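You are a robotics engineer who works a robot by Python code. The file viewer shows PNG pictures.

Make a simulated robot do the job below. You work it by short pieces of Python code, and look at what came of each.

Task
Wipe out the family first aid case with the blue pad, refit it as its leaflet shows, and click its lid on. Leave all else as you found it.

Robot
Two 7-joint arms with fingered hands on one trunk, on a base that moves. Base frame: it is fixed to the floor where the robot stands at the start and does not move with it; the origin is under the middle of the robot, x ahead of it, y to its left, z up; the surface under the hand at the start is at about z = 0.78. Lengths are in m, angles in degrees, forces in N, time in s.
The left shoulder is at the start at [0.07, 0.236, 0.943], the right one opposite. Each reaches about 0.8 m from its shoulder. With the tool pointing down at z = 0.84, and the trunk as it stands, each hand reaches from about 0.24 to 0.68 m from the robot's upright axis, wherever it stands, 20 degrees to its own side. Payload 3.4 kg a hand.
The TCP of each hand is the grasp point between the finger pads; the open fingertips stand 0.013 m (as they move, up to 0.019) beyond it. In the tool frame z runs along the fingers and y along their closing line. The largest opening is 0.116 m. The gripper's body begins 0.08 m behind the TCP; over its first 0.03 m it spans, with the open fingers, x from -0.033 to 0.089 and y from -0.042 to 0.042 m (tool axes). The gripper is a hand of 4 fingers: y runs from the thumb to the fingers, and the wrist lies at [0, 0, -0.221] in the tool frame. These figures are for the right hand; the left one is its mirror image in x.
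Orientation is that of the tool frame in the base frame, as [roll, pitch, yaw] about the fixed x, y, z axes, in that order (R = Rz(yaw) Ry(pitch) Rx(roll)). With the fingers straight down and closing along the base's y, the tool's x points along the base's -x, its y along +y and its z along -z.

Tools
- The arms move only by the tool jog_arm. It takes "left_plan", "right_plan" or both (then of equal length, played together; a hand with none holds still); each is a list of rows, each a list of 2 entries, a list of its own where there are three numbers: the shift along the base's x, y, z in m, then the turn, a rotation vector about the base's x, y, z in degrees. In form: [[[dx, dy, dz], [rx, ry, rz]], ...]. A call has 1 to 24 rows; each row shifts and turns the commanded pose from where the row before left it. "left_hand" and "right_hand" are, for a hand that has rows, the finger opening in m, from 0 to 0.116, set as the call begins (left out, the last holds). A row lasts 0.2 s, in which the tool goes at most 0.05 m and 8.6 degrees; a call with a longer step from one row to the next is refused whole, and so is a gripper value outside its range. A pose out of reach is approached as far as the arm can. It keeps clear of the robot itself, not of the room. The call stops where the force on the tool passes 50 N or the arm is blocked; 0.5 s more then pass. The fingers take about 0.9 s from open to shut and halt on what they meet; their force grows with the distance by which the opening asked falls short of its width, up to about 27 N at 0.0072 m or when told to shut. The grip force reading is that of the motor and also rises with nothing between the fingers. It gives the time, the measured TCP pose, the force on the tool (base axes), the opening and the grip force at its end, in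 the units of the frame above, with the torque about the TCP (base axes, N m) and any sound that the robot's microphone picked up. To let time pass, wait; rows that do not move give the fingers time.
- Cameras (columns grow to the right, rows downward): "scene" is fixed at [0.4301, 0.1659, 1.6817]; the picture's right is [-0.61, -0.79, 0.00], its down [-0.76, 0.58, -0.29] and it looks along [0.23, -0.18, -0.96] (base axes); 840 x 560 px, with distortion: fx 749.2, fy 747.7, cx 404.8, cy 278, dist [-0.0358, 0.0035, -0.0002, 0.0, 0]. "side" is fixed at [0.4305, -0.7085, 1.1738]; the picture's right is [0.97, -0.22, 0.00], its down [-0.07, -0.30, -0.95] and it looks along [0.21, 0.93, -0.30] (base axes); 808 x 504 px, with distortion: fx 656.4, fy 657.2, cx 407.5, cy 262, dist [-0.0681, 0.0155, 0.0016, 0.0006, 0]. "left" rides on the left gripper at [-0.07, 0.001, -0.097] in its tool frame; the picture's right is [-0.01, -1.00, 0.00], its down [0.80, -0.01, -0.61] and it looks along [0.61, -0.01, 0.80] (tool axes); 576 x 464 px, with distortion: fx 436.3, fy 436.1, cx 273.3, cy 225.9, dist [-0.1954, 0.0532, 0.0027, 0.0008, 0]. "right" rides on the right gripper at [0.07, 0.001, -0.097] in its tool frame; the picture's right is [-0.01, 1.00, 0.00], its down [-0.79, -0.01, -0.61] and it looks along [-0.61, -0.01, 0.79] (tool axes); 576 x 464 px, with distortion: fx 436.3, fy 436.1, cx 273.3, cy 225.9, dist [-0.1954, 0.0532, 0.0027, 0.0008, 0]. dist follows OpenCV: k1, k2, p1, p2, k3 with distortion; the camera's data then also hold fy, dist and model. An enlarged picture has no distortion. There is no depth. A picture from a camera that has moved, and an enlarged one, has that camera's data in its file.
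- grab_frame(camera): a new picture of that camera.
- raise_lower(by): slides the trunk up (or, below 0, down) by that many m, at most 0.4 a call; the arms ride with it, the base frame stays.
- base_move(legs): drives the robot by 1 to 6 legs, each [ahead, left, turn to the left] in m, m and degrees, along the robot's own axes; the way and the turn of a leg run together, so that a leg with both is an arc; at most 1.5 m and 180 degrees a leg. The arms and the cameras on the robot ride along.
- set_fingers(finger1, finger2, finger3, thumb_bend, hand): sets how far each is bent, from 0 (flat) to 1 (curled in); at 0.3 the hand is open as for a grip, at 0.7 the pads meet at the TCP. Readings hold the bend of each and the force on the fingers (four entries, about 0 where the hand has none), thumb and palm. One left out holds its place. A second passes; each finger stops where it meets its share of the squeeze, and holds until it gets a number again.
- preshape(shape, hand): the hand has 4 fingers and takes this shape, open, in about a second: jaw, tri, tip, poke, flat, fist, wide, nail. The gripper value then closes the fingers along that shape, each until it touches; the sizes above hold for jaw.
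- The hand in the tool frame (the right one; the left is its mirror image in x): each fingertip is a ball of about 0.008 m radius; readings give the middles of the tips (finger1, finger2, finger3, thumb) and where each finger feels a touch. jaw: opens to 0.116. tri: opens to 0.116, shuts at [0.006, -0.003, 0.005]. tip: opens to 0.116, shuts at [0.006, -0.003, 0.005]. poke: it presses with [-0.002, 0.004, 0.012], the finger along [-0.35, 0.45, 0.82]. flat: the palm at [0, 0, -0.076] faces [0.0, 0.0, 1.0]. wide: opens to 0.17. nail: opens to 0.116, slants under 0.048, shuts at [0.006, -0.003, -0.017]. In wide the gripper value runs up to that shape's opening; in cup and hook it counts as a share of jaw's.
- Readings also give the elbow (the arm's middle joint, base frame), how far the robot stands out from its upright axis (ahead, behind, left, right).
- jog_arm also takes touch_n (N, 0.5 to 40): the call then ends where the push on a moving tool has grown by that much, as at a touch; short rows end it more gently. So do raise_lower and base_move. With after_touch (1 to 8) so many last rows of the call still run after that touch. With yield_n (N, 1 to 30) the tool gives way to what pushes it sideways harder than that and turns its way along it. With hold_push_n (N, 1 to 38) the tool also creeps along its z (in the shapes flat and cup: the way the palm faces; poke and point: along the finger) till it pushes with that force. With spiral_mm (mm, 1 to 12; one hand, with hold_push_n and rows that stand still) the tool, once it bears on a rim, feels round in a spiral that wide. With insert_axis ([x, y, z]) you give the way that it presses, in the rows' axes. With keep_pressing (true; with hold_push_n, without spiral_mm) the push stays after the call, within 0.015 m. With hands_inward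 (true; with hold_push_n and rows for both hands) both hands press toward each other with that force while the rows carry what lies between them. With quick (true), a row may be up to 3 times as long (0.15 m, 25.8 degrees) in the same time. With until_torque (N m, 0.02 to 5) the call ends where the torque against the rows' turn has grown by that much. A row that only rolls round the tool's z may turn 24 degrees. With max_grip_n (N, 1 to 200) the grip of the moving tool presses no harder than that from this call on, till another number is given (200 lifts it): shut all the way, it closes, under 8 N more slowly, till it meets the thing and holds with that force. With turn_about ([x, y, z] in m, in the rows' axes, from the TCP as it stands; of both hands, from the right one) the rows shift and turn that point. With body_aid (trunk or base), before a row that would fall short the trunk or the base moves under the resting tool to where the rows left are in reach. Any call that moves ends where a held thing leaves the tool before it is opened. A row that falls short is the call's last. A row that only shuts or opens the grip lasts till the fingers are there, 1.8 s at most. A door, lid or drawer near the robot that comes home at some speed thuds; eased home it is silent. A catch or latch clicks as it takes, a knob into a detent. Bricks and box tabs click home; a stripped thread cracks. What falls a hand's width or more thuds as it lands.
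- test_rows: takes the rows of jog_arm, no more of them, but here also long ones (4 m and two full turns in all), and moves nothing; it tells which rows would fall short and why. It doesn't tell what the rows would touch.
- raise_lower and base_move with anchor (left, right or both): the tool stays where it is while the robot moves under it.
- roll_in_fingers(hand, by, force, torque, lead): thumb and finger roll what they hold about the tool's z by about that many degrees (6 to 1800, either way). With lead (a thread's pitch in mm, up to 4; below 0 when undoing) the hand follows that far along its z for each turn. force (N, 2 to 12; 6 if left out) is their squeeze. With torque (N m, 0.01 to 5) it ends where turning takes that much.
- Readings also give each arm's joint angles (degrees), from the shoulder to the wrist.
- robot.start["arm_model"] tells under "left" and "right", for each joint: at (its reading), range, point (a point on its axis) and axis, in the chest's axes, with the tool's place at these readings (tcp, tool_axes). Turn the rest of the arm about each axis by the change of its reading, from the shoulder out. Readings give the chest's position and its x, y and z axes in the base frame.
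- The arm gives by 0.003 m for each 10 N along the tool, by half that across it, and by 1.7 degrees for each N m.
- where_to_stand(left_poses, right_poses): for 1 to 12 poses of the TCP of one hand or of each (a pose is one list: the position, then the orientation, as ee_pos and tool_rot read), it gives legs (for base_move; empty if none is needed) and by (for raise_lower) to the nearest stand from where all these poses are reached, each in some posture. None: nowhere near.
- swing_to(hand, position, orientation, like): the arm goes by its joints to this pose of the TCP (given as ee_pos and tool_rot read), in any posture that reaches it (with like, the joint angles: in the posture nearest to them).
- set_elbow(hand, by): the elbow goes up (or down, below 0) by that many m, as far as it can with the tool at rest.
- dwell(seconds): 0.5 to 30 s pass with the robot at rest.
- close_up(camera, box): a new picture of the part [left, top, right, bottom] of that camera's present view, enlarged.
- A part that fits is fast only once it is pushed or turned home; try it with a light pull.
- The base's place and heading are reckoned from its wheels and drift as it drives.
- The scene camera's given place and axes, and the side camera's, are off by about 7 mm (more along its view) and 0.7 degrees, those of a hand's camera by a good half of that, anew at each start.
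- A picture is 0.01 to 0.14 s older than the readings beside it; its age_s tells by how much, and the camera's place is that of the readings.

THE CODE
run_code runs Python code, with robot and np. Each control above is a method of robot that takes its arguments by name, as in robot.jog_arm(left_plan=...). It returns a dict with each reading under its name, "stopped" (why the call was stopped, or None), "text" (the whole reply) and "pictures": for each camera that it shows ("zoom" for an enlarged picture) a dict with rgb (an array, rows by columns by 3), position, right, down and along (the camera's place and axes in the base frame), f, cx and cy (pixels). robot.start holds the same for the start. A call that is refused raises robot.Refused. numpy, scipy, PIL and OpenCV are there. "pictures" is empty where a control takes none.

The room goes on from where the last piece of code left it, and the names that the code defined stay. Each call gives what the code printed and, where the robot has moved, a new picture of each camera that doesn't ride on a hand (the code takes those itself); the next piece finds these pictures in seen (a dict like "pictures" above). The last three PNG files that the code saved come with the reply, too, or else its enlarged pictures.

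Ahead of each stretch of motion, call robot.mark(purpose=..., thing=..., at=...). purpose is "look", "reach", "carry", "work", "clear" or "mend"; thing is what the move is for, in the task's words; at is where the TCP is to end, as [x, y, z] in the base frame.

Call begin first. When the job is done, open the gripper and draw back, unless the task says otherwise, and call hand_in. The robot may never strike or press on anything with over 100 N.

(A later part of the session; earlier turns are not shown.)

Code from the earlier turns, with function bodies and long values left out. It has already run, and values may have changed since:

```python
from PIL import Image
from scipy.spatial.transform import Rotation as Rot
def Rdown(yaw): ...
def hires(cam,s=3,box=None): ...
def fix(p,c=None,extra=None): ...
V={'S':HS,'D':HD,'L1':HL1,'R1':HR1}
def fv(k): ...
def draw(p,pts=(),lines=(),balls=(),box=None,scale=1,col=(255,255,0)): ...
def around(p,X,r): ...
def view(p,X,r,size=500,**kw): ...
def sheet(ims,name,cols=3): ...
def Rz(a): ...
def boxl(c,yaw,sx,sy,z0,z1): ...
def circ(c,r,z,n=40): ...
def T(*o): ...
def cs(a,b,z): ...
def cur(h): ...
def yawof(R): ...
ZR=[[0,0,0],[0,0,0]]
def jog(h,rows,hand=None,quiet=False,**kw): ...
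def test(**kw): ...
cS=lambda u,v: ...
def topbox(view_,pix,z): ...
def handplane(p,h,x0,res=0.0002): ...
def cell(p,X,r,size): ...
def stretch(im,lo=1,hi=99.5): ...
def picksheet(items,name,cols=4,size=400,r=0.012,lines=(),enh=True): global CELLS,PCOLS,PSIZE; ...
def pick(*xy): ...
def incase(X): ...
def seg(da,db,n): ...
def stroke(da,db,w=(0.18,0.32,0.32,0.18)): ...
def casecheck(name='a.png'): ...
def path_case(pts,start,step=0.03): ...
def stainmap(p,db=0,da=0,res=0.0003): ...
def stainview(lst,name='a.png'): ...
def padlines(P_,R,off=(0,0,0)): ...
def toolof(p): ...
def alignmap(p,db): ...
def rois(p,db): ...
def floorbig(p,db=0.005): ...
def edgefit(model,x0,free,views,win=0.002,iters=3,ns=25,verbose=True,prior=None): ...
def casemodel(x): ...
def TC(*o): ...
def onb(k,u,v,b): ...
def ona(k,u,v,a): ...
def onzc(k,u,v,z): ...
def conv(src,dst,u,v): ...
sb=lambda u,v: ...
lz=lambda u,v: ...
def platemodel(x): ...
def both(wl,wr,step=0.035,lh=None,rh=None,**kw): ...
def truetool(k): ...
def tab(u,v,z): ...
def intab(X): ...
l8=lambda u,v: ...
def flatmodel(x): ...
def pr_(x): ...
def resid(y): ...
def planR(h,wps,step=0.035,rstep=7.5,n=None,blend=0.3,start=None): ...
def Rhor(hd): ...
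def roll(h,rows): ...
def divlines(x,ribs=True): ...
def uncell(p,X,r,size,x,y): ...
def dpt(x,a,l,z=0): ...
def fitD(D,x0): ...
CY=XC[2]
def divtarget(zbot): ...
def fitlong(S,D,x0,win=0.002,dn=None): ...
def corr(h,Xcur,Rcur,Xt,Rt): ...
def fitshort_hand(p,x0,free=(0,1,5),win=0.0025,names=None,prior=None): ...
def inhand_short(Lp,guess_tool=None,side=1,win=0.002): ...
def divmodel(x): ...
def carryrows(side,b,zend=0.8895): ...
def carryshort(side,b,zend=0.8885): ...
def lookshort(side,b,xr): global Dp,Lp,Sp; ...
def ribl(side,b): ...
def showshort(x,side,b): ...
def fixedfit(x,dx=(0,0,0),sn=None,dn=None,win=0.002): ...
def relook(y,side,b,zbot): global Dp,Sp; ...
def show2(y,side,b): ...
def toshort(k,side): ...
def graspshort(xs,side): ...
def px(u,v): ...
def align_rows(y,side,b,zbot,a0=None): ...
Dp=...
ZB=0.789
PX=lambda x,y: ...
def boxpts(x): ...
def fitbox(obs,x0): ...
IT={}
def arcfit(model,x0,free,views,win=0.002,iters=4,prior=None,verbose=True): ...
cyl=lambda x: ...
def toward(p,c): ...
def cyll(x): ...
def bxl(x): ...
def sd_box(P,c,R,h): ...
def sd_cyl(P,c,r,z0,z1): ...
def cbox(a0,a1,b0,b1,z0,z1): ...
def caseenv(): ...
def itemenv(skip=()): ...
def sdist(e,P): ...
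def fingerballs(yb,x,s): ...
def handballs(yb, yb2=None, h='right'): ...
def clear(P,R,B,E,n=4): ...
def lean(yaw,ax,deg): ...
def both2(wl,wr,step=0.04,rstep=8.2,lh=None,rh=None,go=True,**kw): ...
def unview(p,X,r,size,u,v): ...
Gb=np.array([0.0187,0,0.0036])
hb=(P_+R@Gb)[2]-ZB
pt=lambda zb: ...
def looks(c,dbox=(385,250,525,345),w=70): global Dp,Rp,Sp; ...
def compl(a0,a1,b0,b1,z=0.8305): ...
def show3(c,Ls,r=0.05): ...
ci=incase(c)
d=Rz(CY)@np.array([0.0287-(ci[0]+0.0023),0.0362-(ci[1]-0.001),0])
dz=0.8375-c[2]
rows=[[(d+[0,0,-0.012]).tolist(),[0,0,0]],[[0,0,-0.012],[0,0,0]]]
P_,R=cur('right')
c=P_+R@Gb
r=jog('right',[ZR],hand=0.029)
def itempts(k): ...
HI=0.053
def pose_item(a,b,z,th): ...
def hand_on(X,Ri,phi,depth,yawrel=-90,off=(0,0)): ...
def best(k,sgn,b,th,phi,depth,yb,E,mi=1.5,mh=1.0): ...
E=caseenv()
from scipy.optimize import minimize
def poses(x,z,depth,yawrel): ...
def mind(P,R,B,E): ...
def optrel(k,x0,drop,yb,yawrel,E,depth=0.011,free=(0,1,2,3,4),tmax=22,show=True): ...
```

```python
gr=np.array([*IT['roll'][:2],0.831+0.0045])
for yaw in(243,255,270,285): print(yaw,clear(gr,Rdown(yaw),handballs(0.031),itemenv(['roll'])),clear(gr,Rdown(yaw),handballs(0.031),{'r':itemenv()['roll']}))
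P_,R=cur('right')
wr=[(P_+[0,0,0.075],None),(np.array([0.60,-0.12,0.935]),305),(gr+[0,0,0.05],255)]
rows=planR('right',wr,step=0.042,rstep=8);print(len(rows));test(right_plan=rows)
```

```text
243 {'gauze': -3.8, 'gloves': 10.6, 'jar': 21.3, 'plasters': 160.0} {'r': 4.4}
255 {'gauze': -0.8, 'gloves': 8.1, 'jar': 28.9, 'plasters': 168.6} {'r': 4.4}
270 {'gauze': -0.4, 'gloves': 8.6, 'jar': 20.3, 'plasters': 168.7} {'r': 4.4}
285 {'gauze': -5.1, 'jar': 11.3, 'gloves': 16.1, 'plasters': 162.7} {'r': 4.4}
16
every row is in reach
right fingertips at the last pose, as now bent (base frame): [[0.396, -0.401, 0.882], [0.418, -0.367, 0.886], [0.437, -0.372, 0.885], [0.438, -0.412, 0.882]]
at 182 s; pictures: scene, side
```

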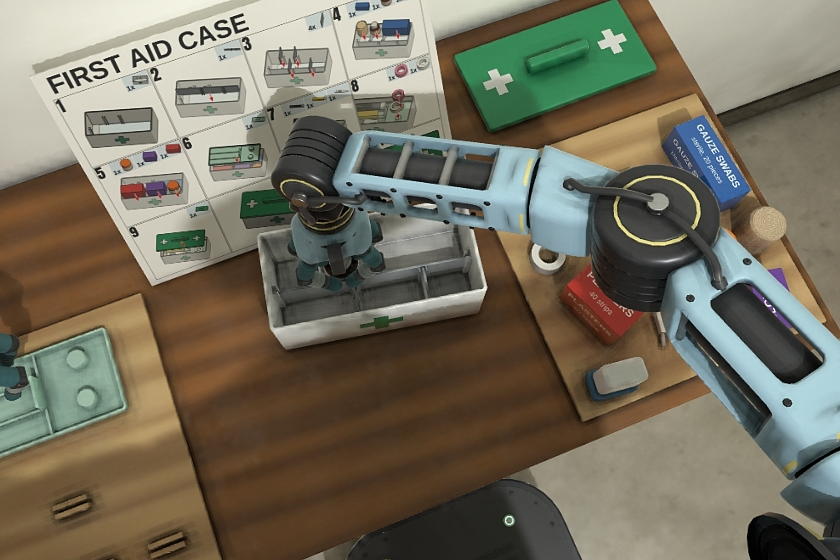

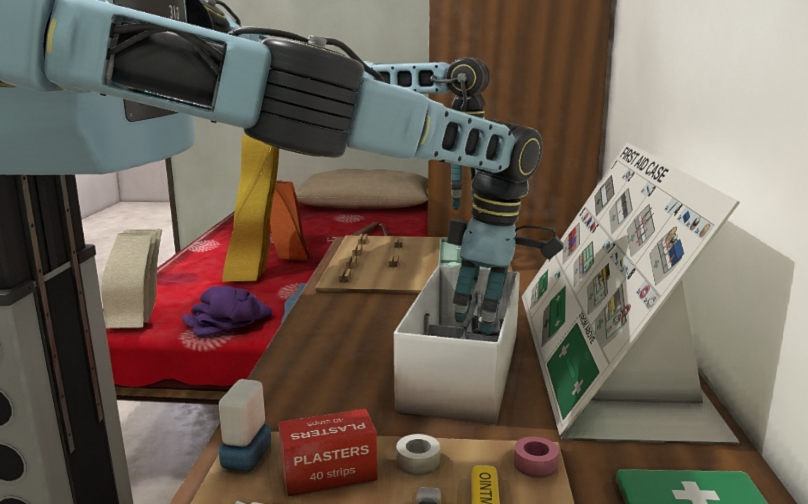

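```python
gg=np.array([IT['gauze'][0]-0.0003,IT['gauze'][1]+0.0008,0.835])
robot.mark(purpose='reach',thing='gauze box',at=gg.round(3).tolist())
r=jog('right',[[[0,0,0.012],[0,0,0]],[[0,0,0.028],[0,0,0]]],quiet=True) if False else None
wr=[(P_+[0,0,0.08],None),(np.array([0.62,-0.15,0.93]),338),(gg+[0,0,0.075],345),(gg+[0,0,0.045],345)]
rows=planR('right',wr,step=0.042,rstep=8);print(len(rows),rows[:3]);test(right_plan=rows)
# the fingers may open wider only once they are over the dividers: first two rows with the present opening
r=jog('right',rows[:2],quiet=True)
r=jog('right',rows[2:],hand=0.054)
V['R34']=hires('right',2);pR=fv('R34');P_,R=cur('right')
x=IT['gauze']
sheet([view(pR,[*x[:2],0.83],0.075,800,lines=bxl(x),balls=[(P_+R@np.array(t_),0.008) for t_ in r['right_fingertips']])],'a.png',1)
```

```text
15 [[[0.0, 0.0, 0.02514], [0.0, 0.0, 0.0]], [[-0.00063, -0.0017, 0.04169], [0.0, 0.0, 0.0]], [[-0.01257, -0.03367, 0.01433], [-0.537, -1.215, 0.844]]]
every row is in reach
right fingertips at the last pose, as now bent (base frame): [[0.54, -0.42, 0.877], [0.506, -0.399, 0.881], [0.511, -0.38, 0.88], [0.551, -0.379, 0.877]]
  ! ["right joints allow a turn about the tool's z of: [200.0, -140.0]"]
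t=186.8 stopped=None
 right: p=[ 0.5275 -0.3948  0.8815] rot=[-180.0, -0.1, -14.9] F=[0.2, -0.8, 0.0] T=[0.01, -0.01, 0.02] gap=0.0538 grip=0.1 q=[77.7, 72.7, -93.5, 81.7, -91.5, 74.3, -82.1]
  ! ["right joints allow a turn about the tool's z of: [250.0, -90.0]"]
at 187 s; pictures: scene, side, a.png
```

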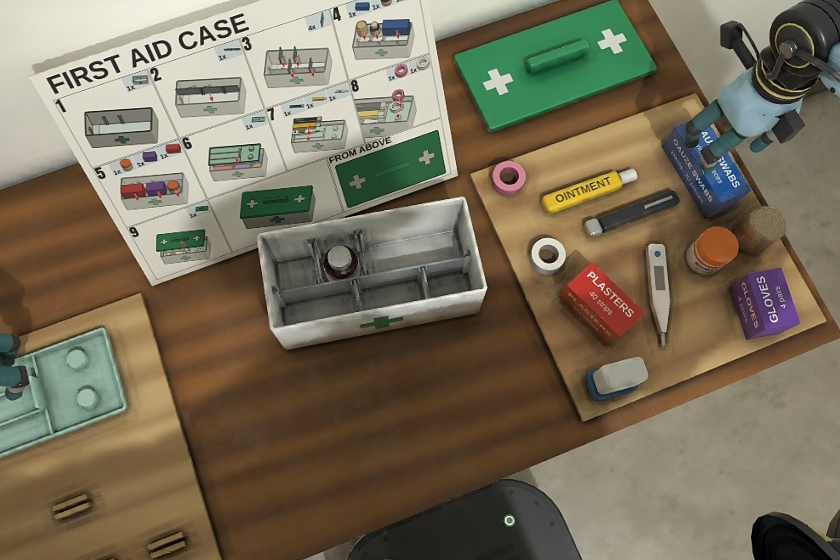

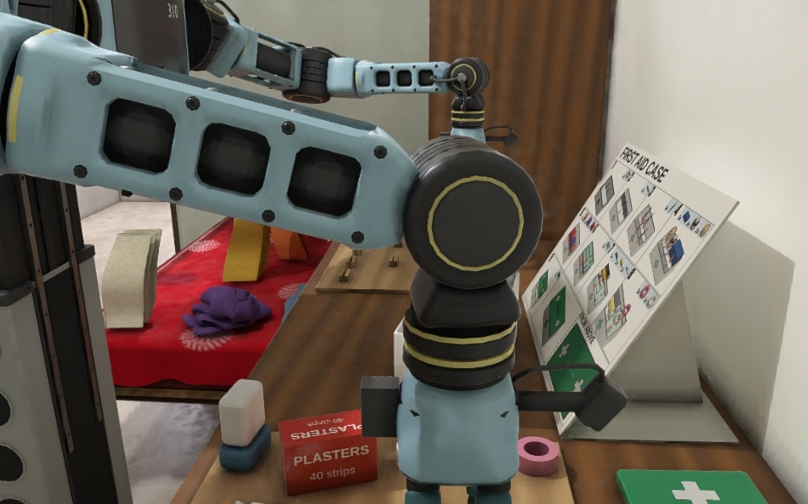

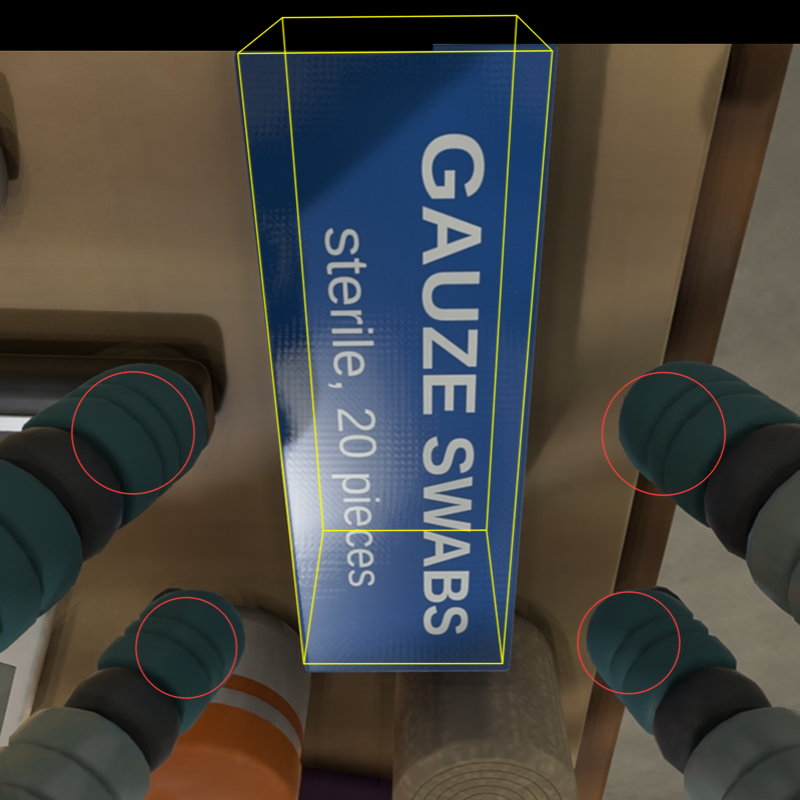

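```python
r=jog('right',planR('right',[(gg+[0,0,0.015],345),(gg,345)],step=0.02))
r=jog('right',[ZR,ZR],hand=0.025,max_grip_n=12);print(r['right_fingertips'],r['right_finger forces'])
V['R35']=hires('right',2);pR=fv('R35');P_,R=cur('right')
sheet([view(pR,[*x[:2],0.83],0.085,800,lines=bxl(x),balls=[(P_+R@np.array(t_),0.008) for t_ in r['right_fingertips']])],'a.png',1)
```

```text
t=188.1 stopped=None
 right: p=[ 0.5272 -0.3928  0.8337] rot=[-179.9, 0.2, -15.0] F=[0.2, 0.3, 0.7] T=[0.0, -0.01, 0.01] gap=0.0538 grip=0.1 q=[77.1, 69.6, -100.4, 78.0, -89.7, 67.1, -82.6]
  ! ["right joints allow a turn about the tool's z of: [250.0, -90.0]"]
t=189.1 stopped=None
 right: p=[ 0.5273 -0.3927  0.8335] rot=[-179.9, 0.2, -15.0] F=[0.1, -0.3, 0.2] T=[-0.01, -0.02, 0.01] gap=0.0398 grip=12.2 q=[77.1, 69.6, -100.4, 78.1, -89.8, 67.0, -82.6]
  ! ["right joints allow a turn about the tool's z of: [250.0, -90.0]"]
[[0.0188, 0.0273, 0.0033], [-0.019, 0.0269, 0.0037], [-0.0194, -0.0266, 0.0042], [0.0194, -0.0267, 0.0042]] [9.9, 9.3, 9.5, 0.0, 9.6, 0.1]
at 189 s; pictures: scene, side, a.png
```

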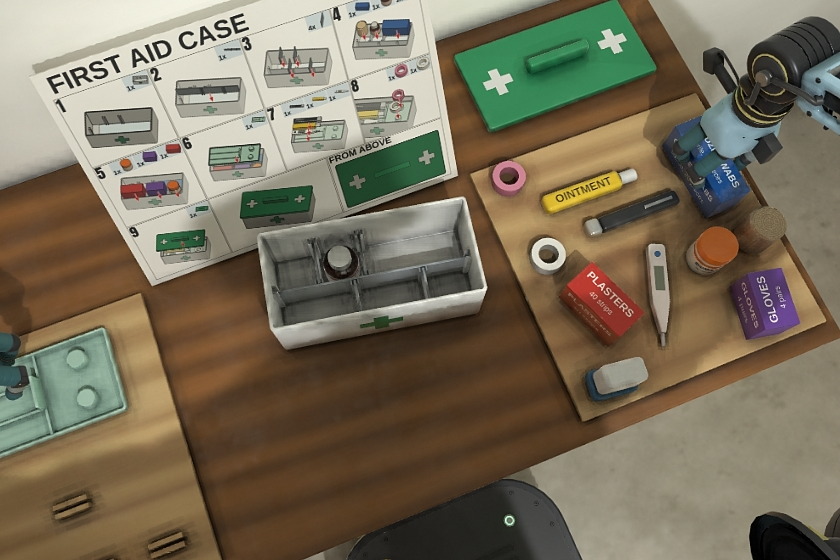

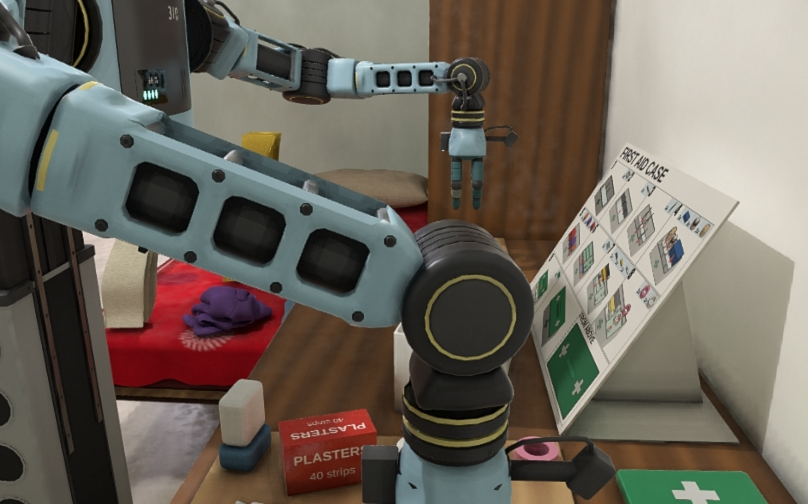

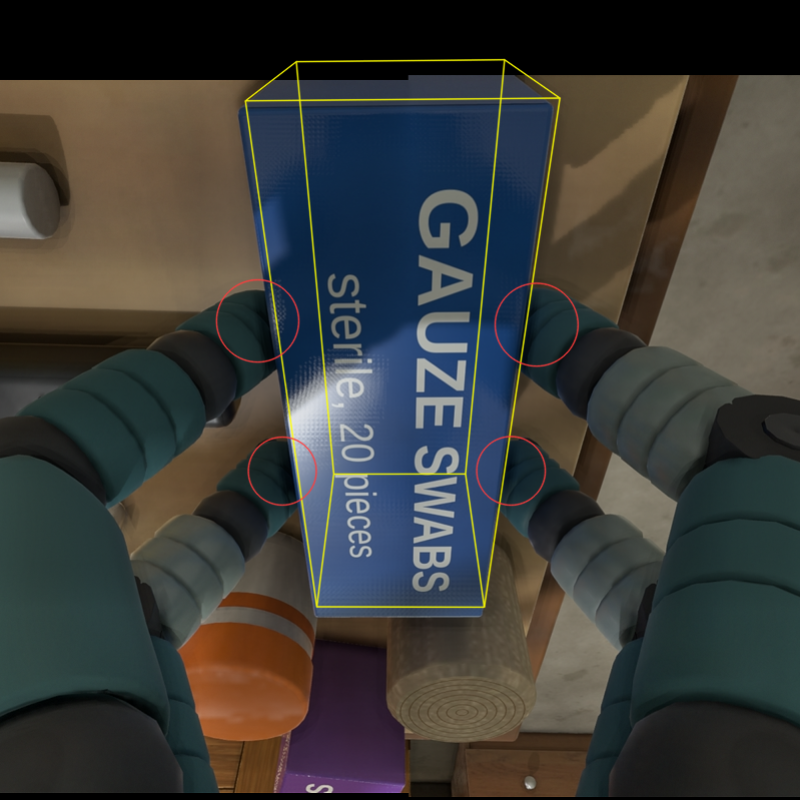

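```python
P_,R=cur('right')
def grabrel(X,Ri):
    P_,R=cur('right');return R.T@(X-P_),R.T@Ri
def toolfor(rel,X,Ri):
    R=Ri@rel[1].T;return X-R@rel[0],R
def itemnow(rel):
    P_,R=cur('right');return P_+R@rel[0],R@rel[1]
def ipose(a,b,z,ta,tb=0,yw=0): return cs(a,b,z),Rz(CY)@Rot.from_rotvec([-tb,ta,0],degrees=True).as_matrix()@Rz(yw)
def boxlines(X,Ri,L,W=0.0436,H=0.0527):
    q=[(-1,-1),(1,-1),(1,1),(-1,1),(-1,-1)];f=lambda s,z:X+Ri@np.array([s[0]*W/2,s[1]*L/2,z])
    return [[f(s,z) for s in q] for z in(0,H)]+[[f(s,0),f(s,H)] for s in q[:4]]
# item frame: x across, y along; the tool's x is the item's -y
rel=(np.array([0,0,P_[2]-ZB]),Rdown(-90).T);print(rel)
Pt,Rt=toolfor(rel,*ipose(0.029,-0.057,0.857,-19))
robot.mark(purpose='carry',thing='gauze box',at=(Pt-[0,0,0.034]).round(3).tolist())
rows=[[[0,0,0.006],[0,0,0]]]+planR('right',[(P_+[0,0,0.08],None),(np.array([0.59,-0.2,0.955]),lean(285,'x',0)),(Pt+[0,0,0.055],Rt),(Pt,Rt)],step=0.035,rstep=7.5,start=(P_+[0,0,0.006],R))
test(right_plan=rows);print(len(rows),Rt[:,2])
```

```text
(array([0.    , 0.    , 0.0445]), array([[ 0., -1.,  0.],
       [-1., -0.,  0.],
       [-0., -0., -1.]]))
every row is in reach
right fingertips at the last pose, as now bent (base frame): [[0.63, -0.028, 0.888], [0.648, 0.006, 0.888], [0.693, -0.018, 0.905], [0.676, -0.051, 0.905]]
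20 [ 0.2896 -0.1487 -0.9455]
at 189 s; pictures: scene, side
```

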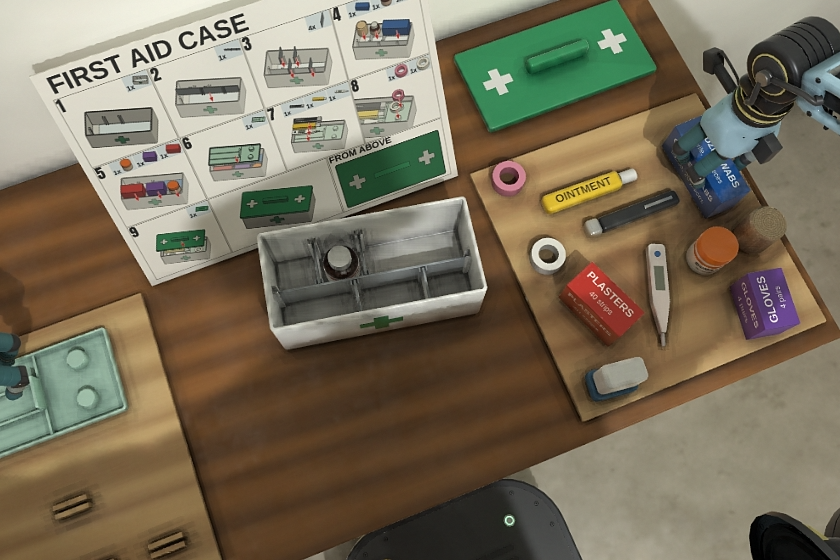

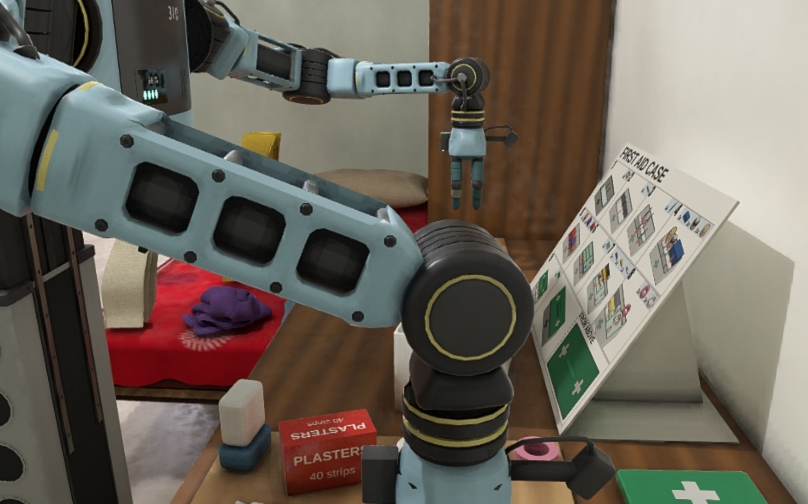

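```python
def simpath(h,rows,rel=None,Pi=None,yb=0.02,E=None,yb2=None,sub=3,start=None):
    P_,R=cur(h) if start is None else start;B=handballs(yb,yb2,h);out=[]
    for i,(d,w) in enumerate(rows):
        m=[1e9,'',1e9,'']
        for s in range(sub):
            P_=P_+np.array(d)/sub;R=Rot.from_rotvec(np.array(w)/sub,degrees=True).as_matrix()@R
            k,v=list(clear(P_,R,B,E,1).items())[0]
            if v<m[0]:m[0:2]=v,k
            if rel is not None:
                k,v=list(clear(P_+R@rel[0],R@rel[1],np.c_[Pi,np.zeros(len(Pi))],E,1).items())[0]
                if v<m[2]:m[2:4]=v,k
        out.append(f'{i}:{m[1]} {m[0]:.0f}'+(f'|{m[3]} {m[2]:.0f}' if rel is not None else ''))
    print('; '.join(out))
def allenv(skip=()):
    E=caseenv();E.update(itemenv(skip));E['pad']=('b',np.array([0.400,-0.108,0.83]),Rz(-20),np.array([0.02,0.035,0.035]))
    n=Rz(-16)@np.array([-np.sin(np.radians(58)),0,np.cos(np.radians(58))]);t=Rz(-16)@np.array([np.cos(np.radians(58)),0,np.sin(np.radians(58))])
    E['leaflet']=('b',tab(0.735,0.26,0.7805)+t*0.16,np.stack([n,np.cross(t,n),t],1),np.array([0.003,0.24,0.16]))
    return E
Pt,Rt=toolfor(rel,*ipose(0.029,-0.057,0.894,-19))
rows=[[[0,0,0.006],[0,0,0]]]+planR('right',[(P_+[0,0,0.08],None),(np.array([0.585,-0.21,0.958]),285),(Pt+[-0.003,-0.006,0.018],Rt),(Pt,Rt)],step=0.035,rstep=7.5,start=(P_+[0,0,0.006],R))
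test(right_plan=rows);simpath('right',rows,rel,itempts('gauze'),0.027,allenv(['gauze']))
r=jog('right',rows);print(r['right_fingertips'],r['right_finger forces'])
X,Ri=itemnow(rel);print(incase(X));looks(X+[0,0,0.02],dbox=(375,235,535,345),w=70)
P_,R=cur('right');B=handballs(0.027);bl=[(P_+R@b_[:3],b_[3]) for b_ in B[:28:2]]
Ls=boxlines(X,Ri,0.115)+compl(.0018,.0557,-.1207,.0062)
sheet([view(fix(Sp),X+[0,0,0.01],0.075,760,lines=Ls),view(fix(Dp),X+[0,0,0.035],0.075,760,lines=Ls,balls=bl)],'a.png',2)
```

```text
every row is in reach
right fingertips at the last pose, as now bent (base frame): [[0.631, -0.028, 0.924], [0.648, 0.006, 0.924], [0.694, -0.017, 0.941], [0.676, -0.051, 0.942]]
0:roll 52|roll 21; 1:roll 52|roll 21; 2:roll 57|roll 21; 3:roll 73|roll 27; 4:roll 85|jar 41; 5:jar 90|jar 44; 6:jar 91|jar 48; 7:jar 96|jar 64; 8:jar 108|plasters 71; 9:plasters 113|plasters 68; 10:plasters 108|plasters 68; 11:wallR 107|wallR 71; 12:wallR 87|wallR 44; 13:wallR 72|wallR 31; 14:wallR 60|wallR 27; 15:wallR 56|wallR 26; 16:wallR 55|wallR 26; 17:wallR 55|wallR 20; 18:wallF 53|wallR 9
t=194.1 stopped=None
 right: p=[ 0.6612 -0.0225  0.9369] rot=[-161.1, -0.3, -117.3] F=[0.0, 0.4, -1.3] T=[0.01, 0.03, 0.0] gap=0.0398 grip=11.6 q=[86.2, 29.6, -96.1, 105.1, -114.6, 82.7, 89.3]
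  ! ["right joints allow a turn about the tool's z of: [110.0, -260.0]"]
[[0.0188, 0.0273, 0.0033], [-0.019, 0.0269, 0.0037], [-0.0194, -0.0266, 0.0042], [0.0194, -0.0267, 0.0042]] [9.6, 9.0, 9.0, 0.0, 9.4, 0.0]
[ 0.0291 -0.0573  0.8948]
at 194 s; pictures: scene, side, a.png
```

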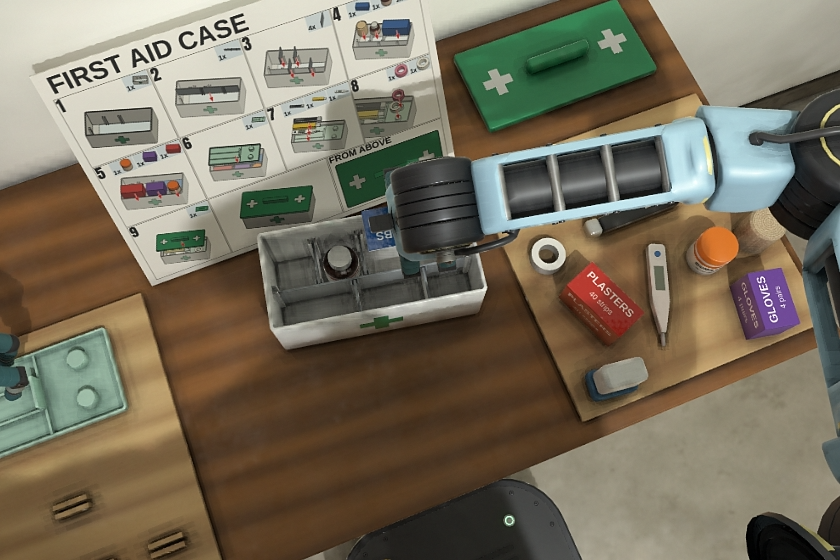

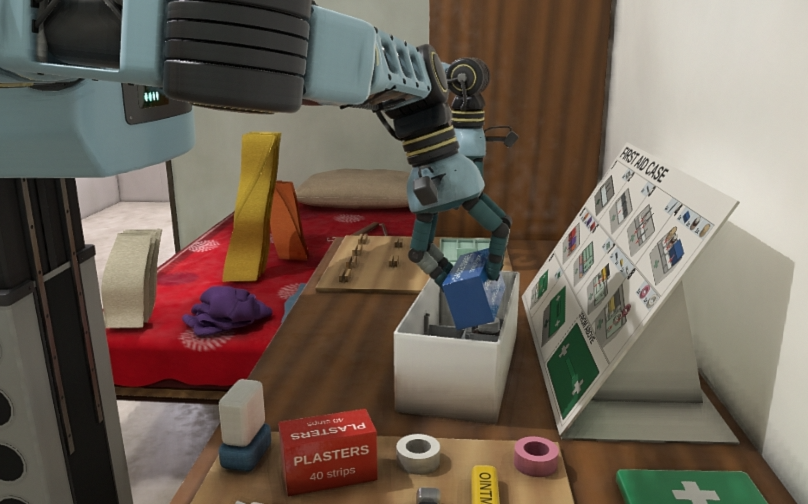

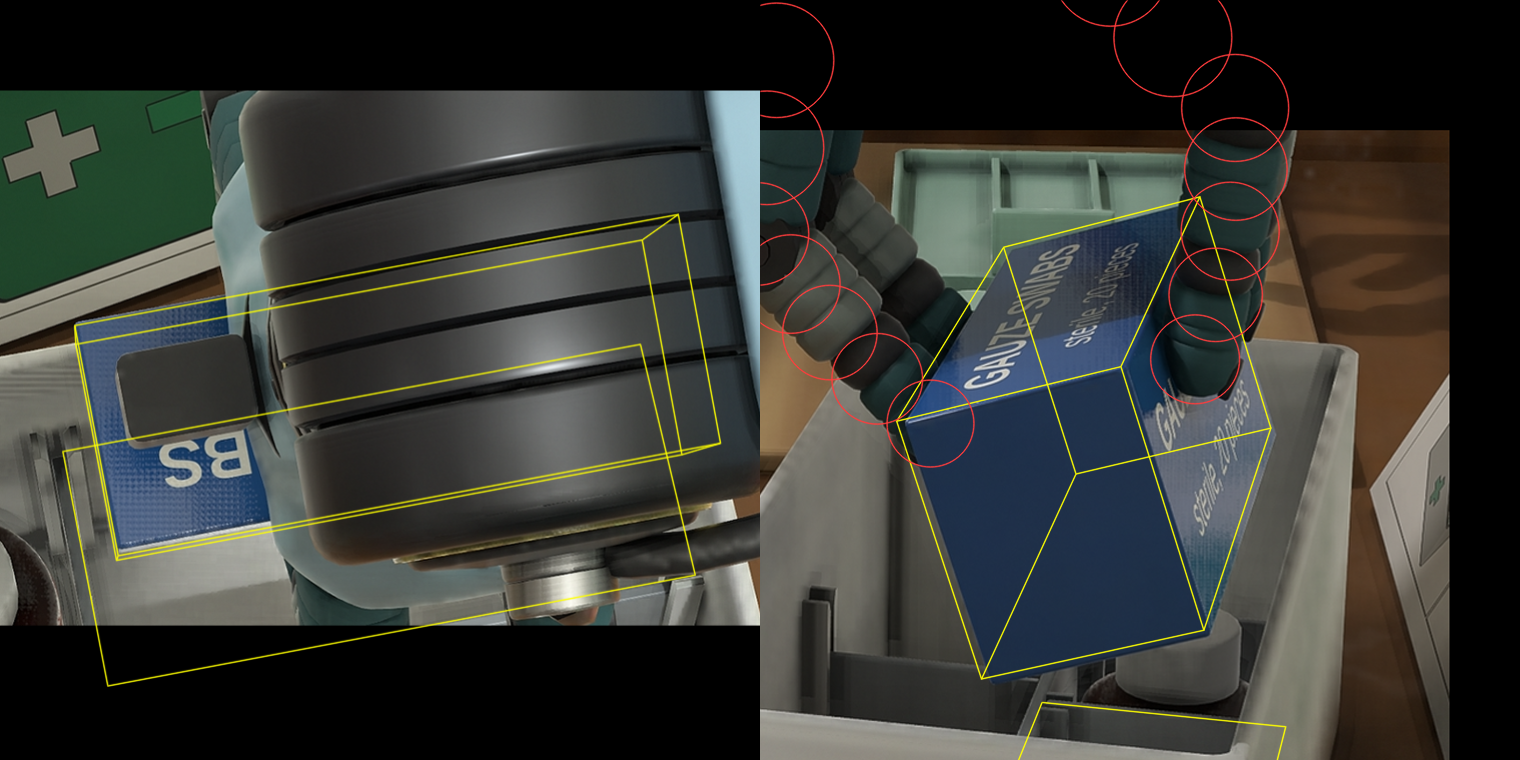

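```python
def fixrel(rel,dcase):
    X,Ri=itemnow(rel);return grabrel(X+Rz(CY)@np.array(dcase),Ri)
def relcheck(rel,k,pose,yb,E,hoff=(0,0,0)):
    X,Ri=pose;P,R=toolfor(rel,X,Ri);Pi=itempts(k)
    print(clear(X,Ri,np.c_[Pi,np.zeros(len(Pi))],E,4),clear(P+Rz(CY)@np.array(hoff),R,handballs(yb),E,3))
off=np.array([0.0013,-0.0003,-0.0007]);rel2=fixrel(rel,off);E=allenv(['gauze'])
for a,z in((0.029,0.8235),(0.0295,0.8228),(0.030,0.822)): relcheck(rel2,'gauze',ipose(a,-0.0568,z,-19.5),0.0305,E,off)
Pt,Rt=toolfor(rel2,*ipose(0.0293,-0.0568,0.8235,-19.5));P_,R=cur('right')
rows=planR('right',[(np.r_[Pt[:2],P_[2]-0.025],Rt),(Pt+[0,0,0.02],Rt)],step=0.02,n=3)
r=jog('right',rows)
P_,R=cur('right');d=Pt-P_;print(d)
r=jog('right',[[(d/3).tolist(),[0,0,0]]]*3,touch_n=3);print(r['right_finger forces'])
X,Ri=itemnow(rel2);print(incase(X));looks(X+[0,0,0.02],dbox=(375,235,535,345),w=70)
Ls=boxlines(X,Ri,0.115)+compl(.0018,.0557,-.1207,.0062)
show3(X+[0,0,0.035],Ls,0.075)
```

```text
{'ribR': 0.4, 'long': 1.5, 'b2w': 2.2, 'b2r': 2.2} {'wallB': 0.7, 'wallF': 2.1, 'f2r': 14.6}
{'ribR': 0.4, 'long': 1.8, 'b2w': 2.2, 'b2r': 2.2} {'wallB': -0.0, 'wallF': 2.1, 'f2r': 13.9}
{'ribR': 0.4, 'long': 2.0, 'b2w': 2.2, 'b2r': 2.2} {'wallB': -0.8, 'wallF': 2.1, 'f2r': 13.1}
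t=195.3 stopped=None
 right: p=[ 0.6582 -0.0203  0.8857] rot=[-160.4, 0.1, -117.3] F=[-0.4, 0.5, -0.8] T=[-0.05, -0.01, -0.01] gap=0.0398 grip=11.7 q=[81.1, 28.8, -99.7, 103.4, -121.1, 78.0, 91.4]
  ! ["right joints allow a turn about the tool's z of: [110.0, -270.0]"]
[ 0.0018 -0.001  -0.0196]
t=196.8 stopped=stopped in row 3 (right hand): the force on the tool changed by as much as was asked; the commanded pose now lies on the row's line, as far along as the tool got
 right: p=[ 0.6606 -0.0209  0.8712] rot=[-160.3, -0.3, -116.7] F=[1.7, -1.3, -0.7] T=[-0.04, -0.07, 0.11] gap=0.0405 grip=12.1 q=[79.9, 28.2, -100.6, 102.0, -122.6, 76.7, 91.0]
  ! ["right joints allow a turn about the tool's z of: [110.0, -270.0]", "stopped in row 3 (right hand): the force on the tool changed by as much as was asked; the commanded pose now lies on the row's line, as far along as the tool got"]
[9.0, 8.9, 9.8, 0.0, 10.3, 0.0]
[ 0.0298 -0.0563  0.8286]
at 197 s; pictures: scene, side, a.png
```

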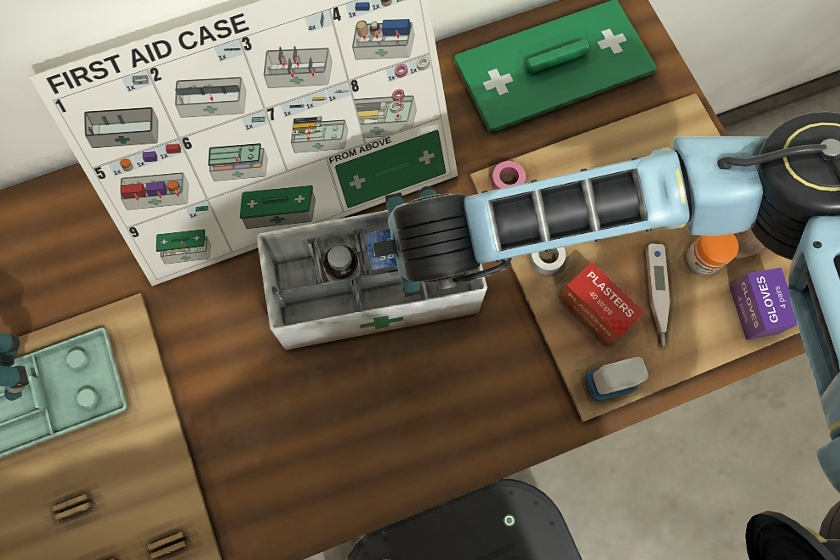

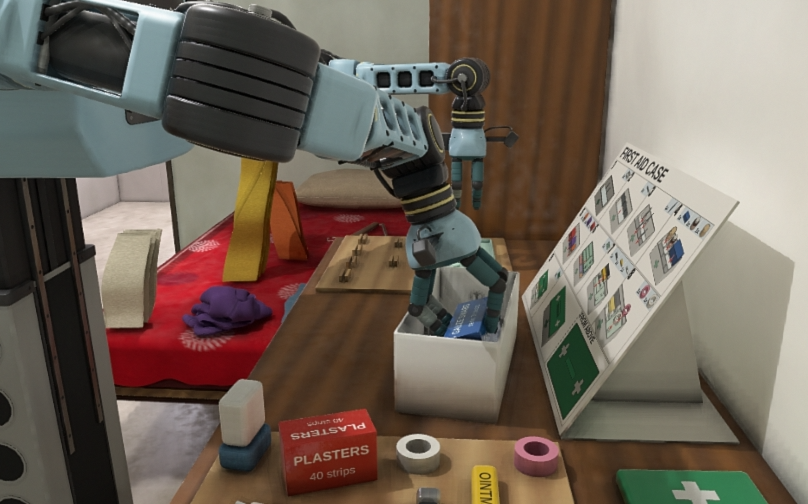

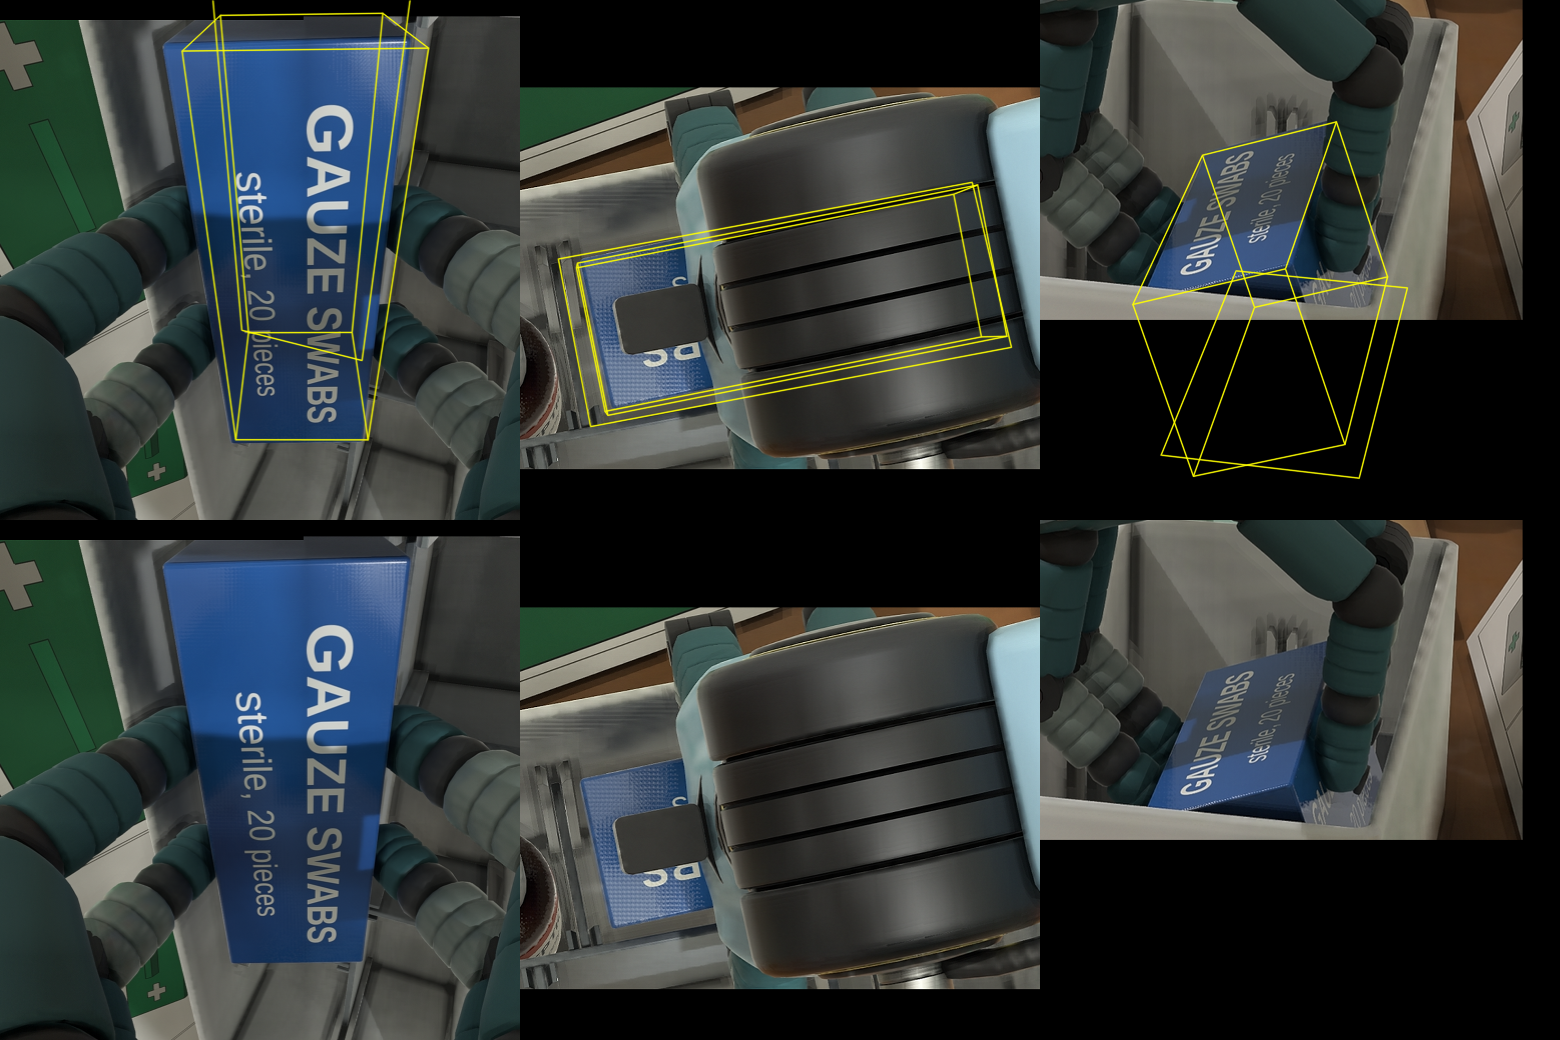

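```python
d=Rz(CY)@np.array([-0.0003,0.0017,0])
r=jog('right',[[(d+[0,0,-0.0005]).tolist(),[0,0,0]],[[0,0,-0.004],[0,0,0]]],touch_n=3);print(r['right_finger forces'],incase(itemnow(rel2)[0]))
if np.linalg.norm(r['right_ft_force'][:2])<3.5:
    robot.mark(purpose='clear',thing='gauze box',at=(cur('right')[0]+[0,0,0.06]).round(3).tolist())
    r=jog('right',[ZR,ZR],hand=0.046);print(r['right_fingertips'],r['right_finger forces'])
    X,Ri=ipose(0.029,-0.057,0.7848,0);looks(X+[0,0,0.05],dbox=(375,235,535,345),w=70)
    show3(X+[0,0,0.05],boxlines(X,Ri,0.115),0.075)
```

```text
t=198.1 stopped=stopped in row 2 (right hand): the force on the tool changed by as much as was asked; the commanded pose now lies on the row's line, as far along as the tool got
 right: p=[ 0.6631 -0.0206  0.8712] rot=[-160.2, -0.4, -116.6] F=[1.5, -2.3, 0.4] T=[-0.08, -0.02, 0.16] gap=0.0406 grip=11.4 q=[79.7, 27.7, -100.6, 101.4, -122.7, 76.8, 91.0]
  ! ["right joints allow a turn about the tool's z of: [110.0, -270.0]", "stopped in row 2 (right hand): the force on the tool changed by as much as was asked; the commanded pose now lies on the row's line, as far along as the tool got"]
[9.4, 8.8, 9.9, 0.1, 10.6, 0.0] [ 0.0319 -0.0549  0.8287]
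t=199.4 stopped=None
 right: p=[ 0.661  -0.0203  0.8711] rot=[-160.3, 0.1, -116.9] F=[-0.4, -0.1, -1.2] T=[-0.04, 0.01, 0.01] gap=0.0452 grip=0.0 q=[79.6, 28.1, -100.5, 101.9, -122.8, 76.4, 91.3]
  ! ["right joints allow a turn about the tool's z of: [110.0, -270.0]"]
[[0.0192, 0.0301, 0.004], [-0.0181, 0.0297, 0.0039], [-0.019, -0.029, 0.0044], [0.0191, -0.0303, 0.0043]] [0.1, 0.4, 0.0, 0.1, 0.4, 0.0]
at 199 s; pictures: scene, side, a.png
```

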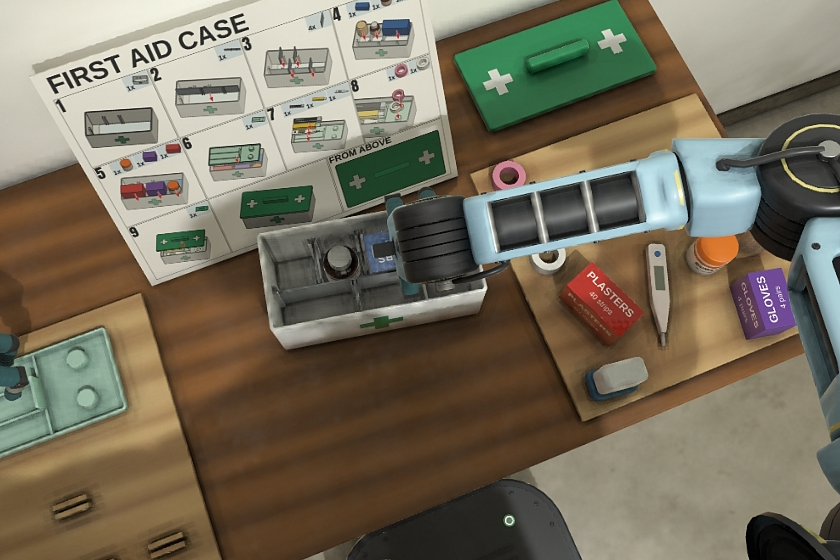

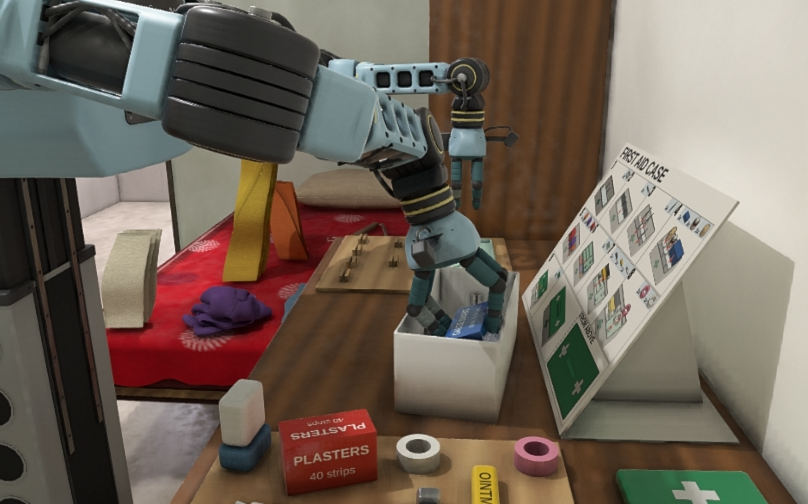

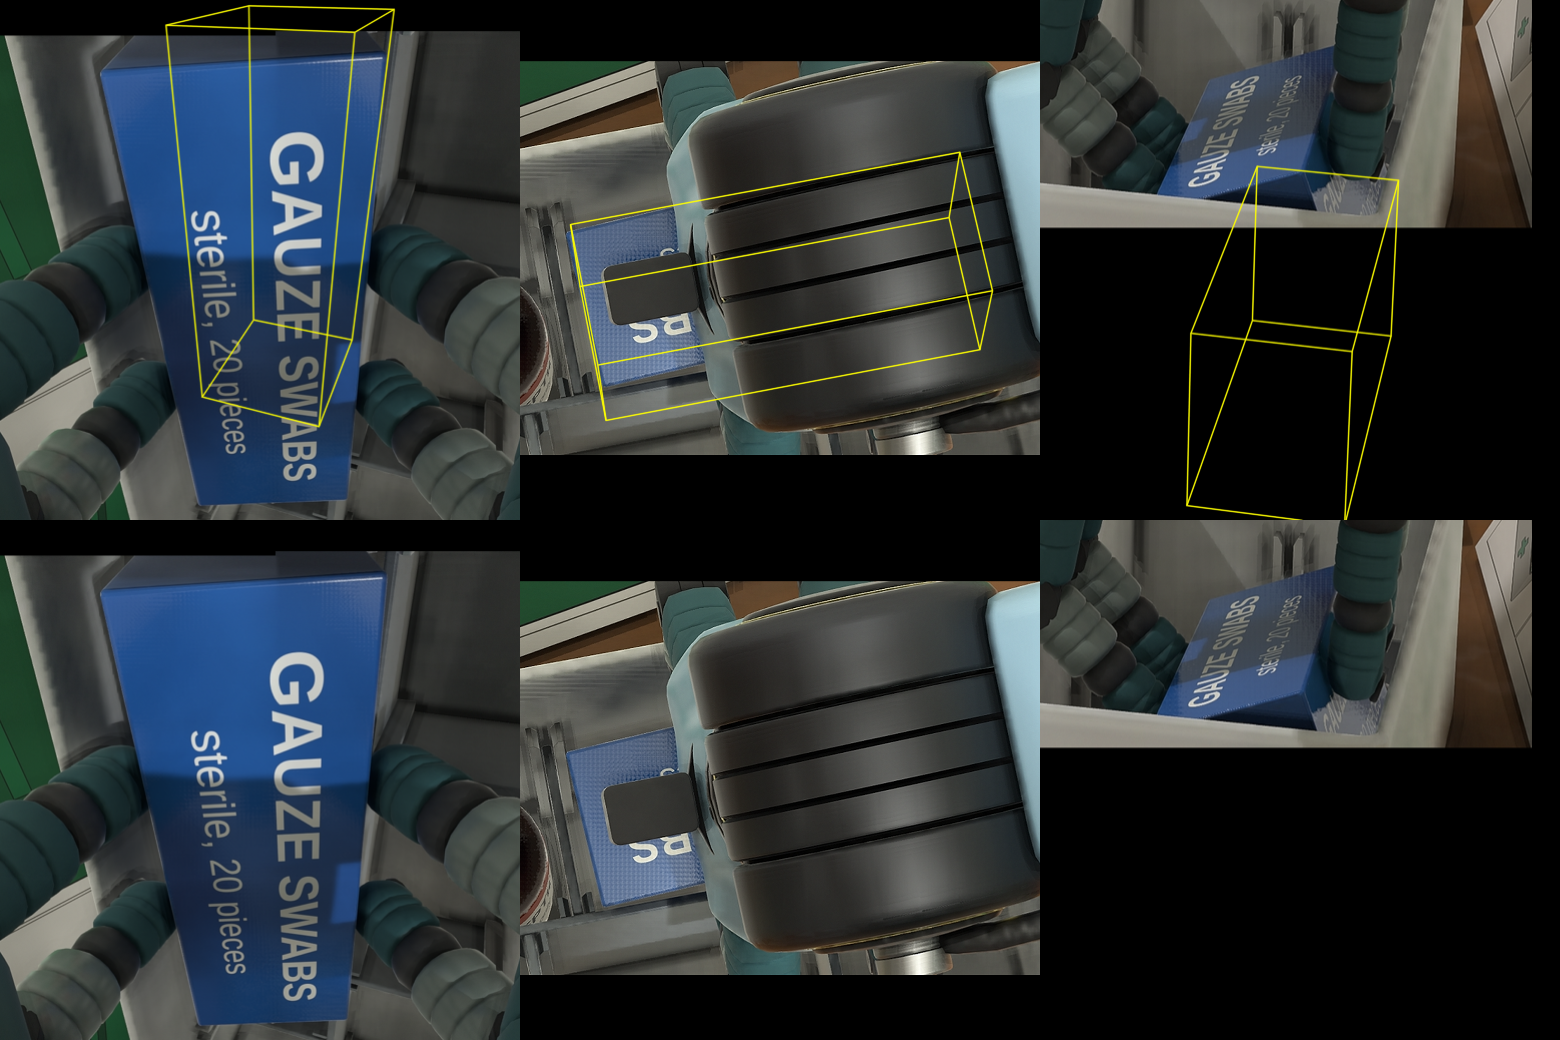

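```python
Rp=hires('right',3);pR=fix(Rp)
E=caseenv()
def envlines(E,names): 
    L=[]
    for n in names:
        _,c,R,h=E[n];L+=boxl(c,CY,2*h[0],2*h[1],c[2]-h[2],c[2]+h[2])
    return L
im=draw(pR,box=[500,0,1700,900],scale=1.25);Image.fromarray(stretch(im)).save('a.png')
im=draw(pR,box=[500,0,1700,900],scale=1.25,lines=envlines(E,['ribR','long','wallR']));Image.fromarray(im).save('b.png')
```

```text
at 199 s; pictures: a.png, b.png
```

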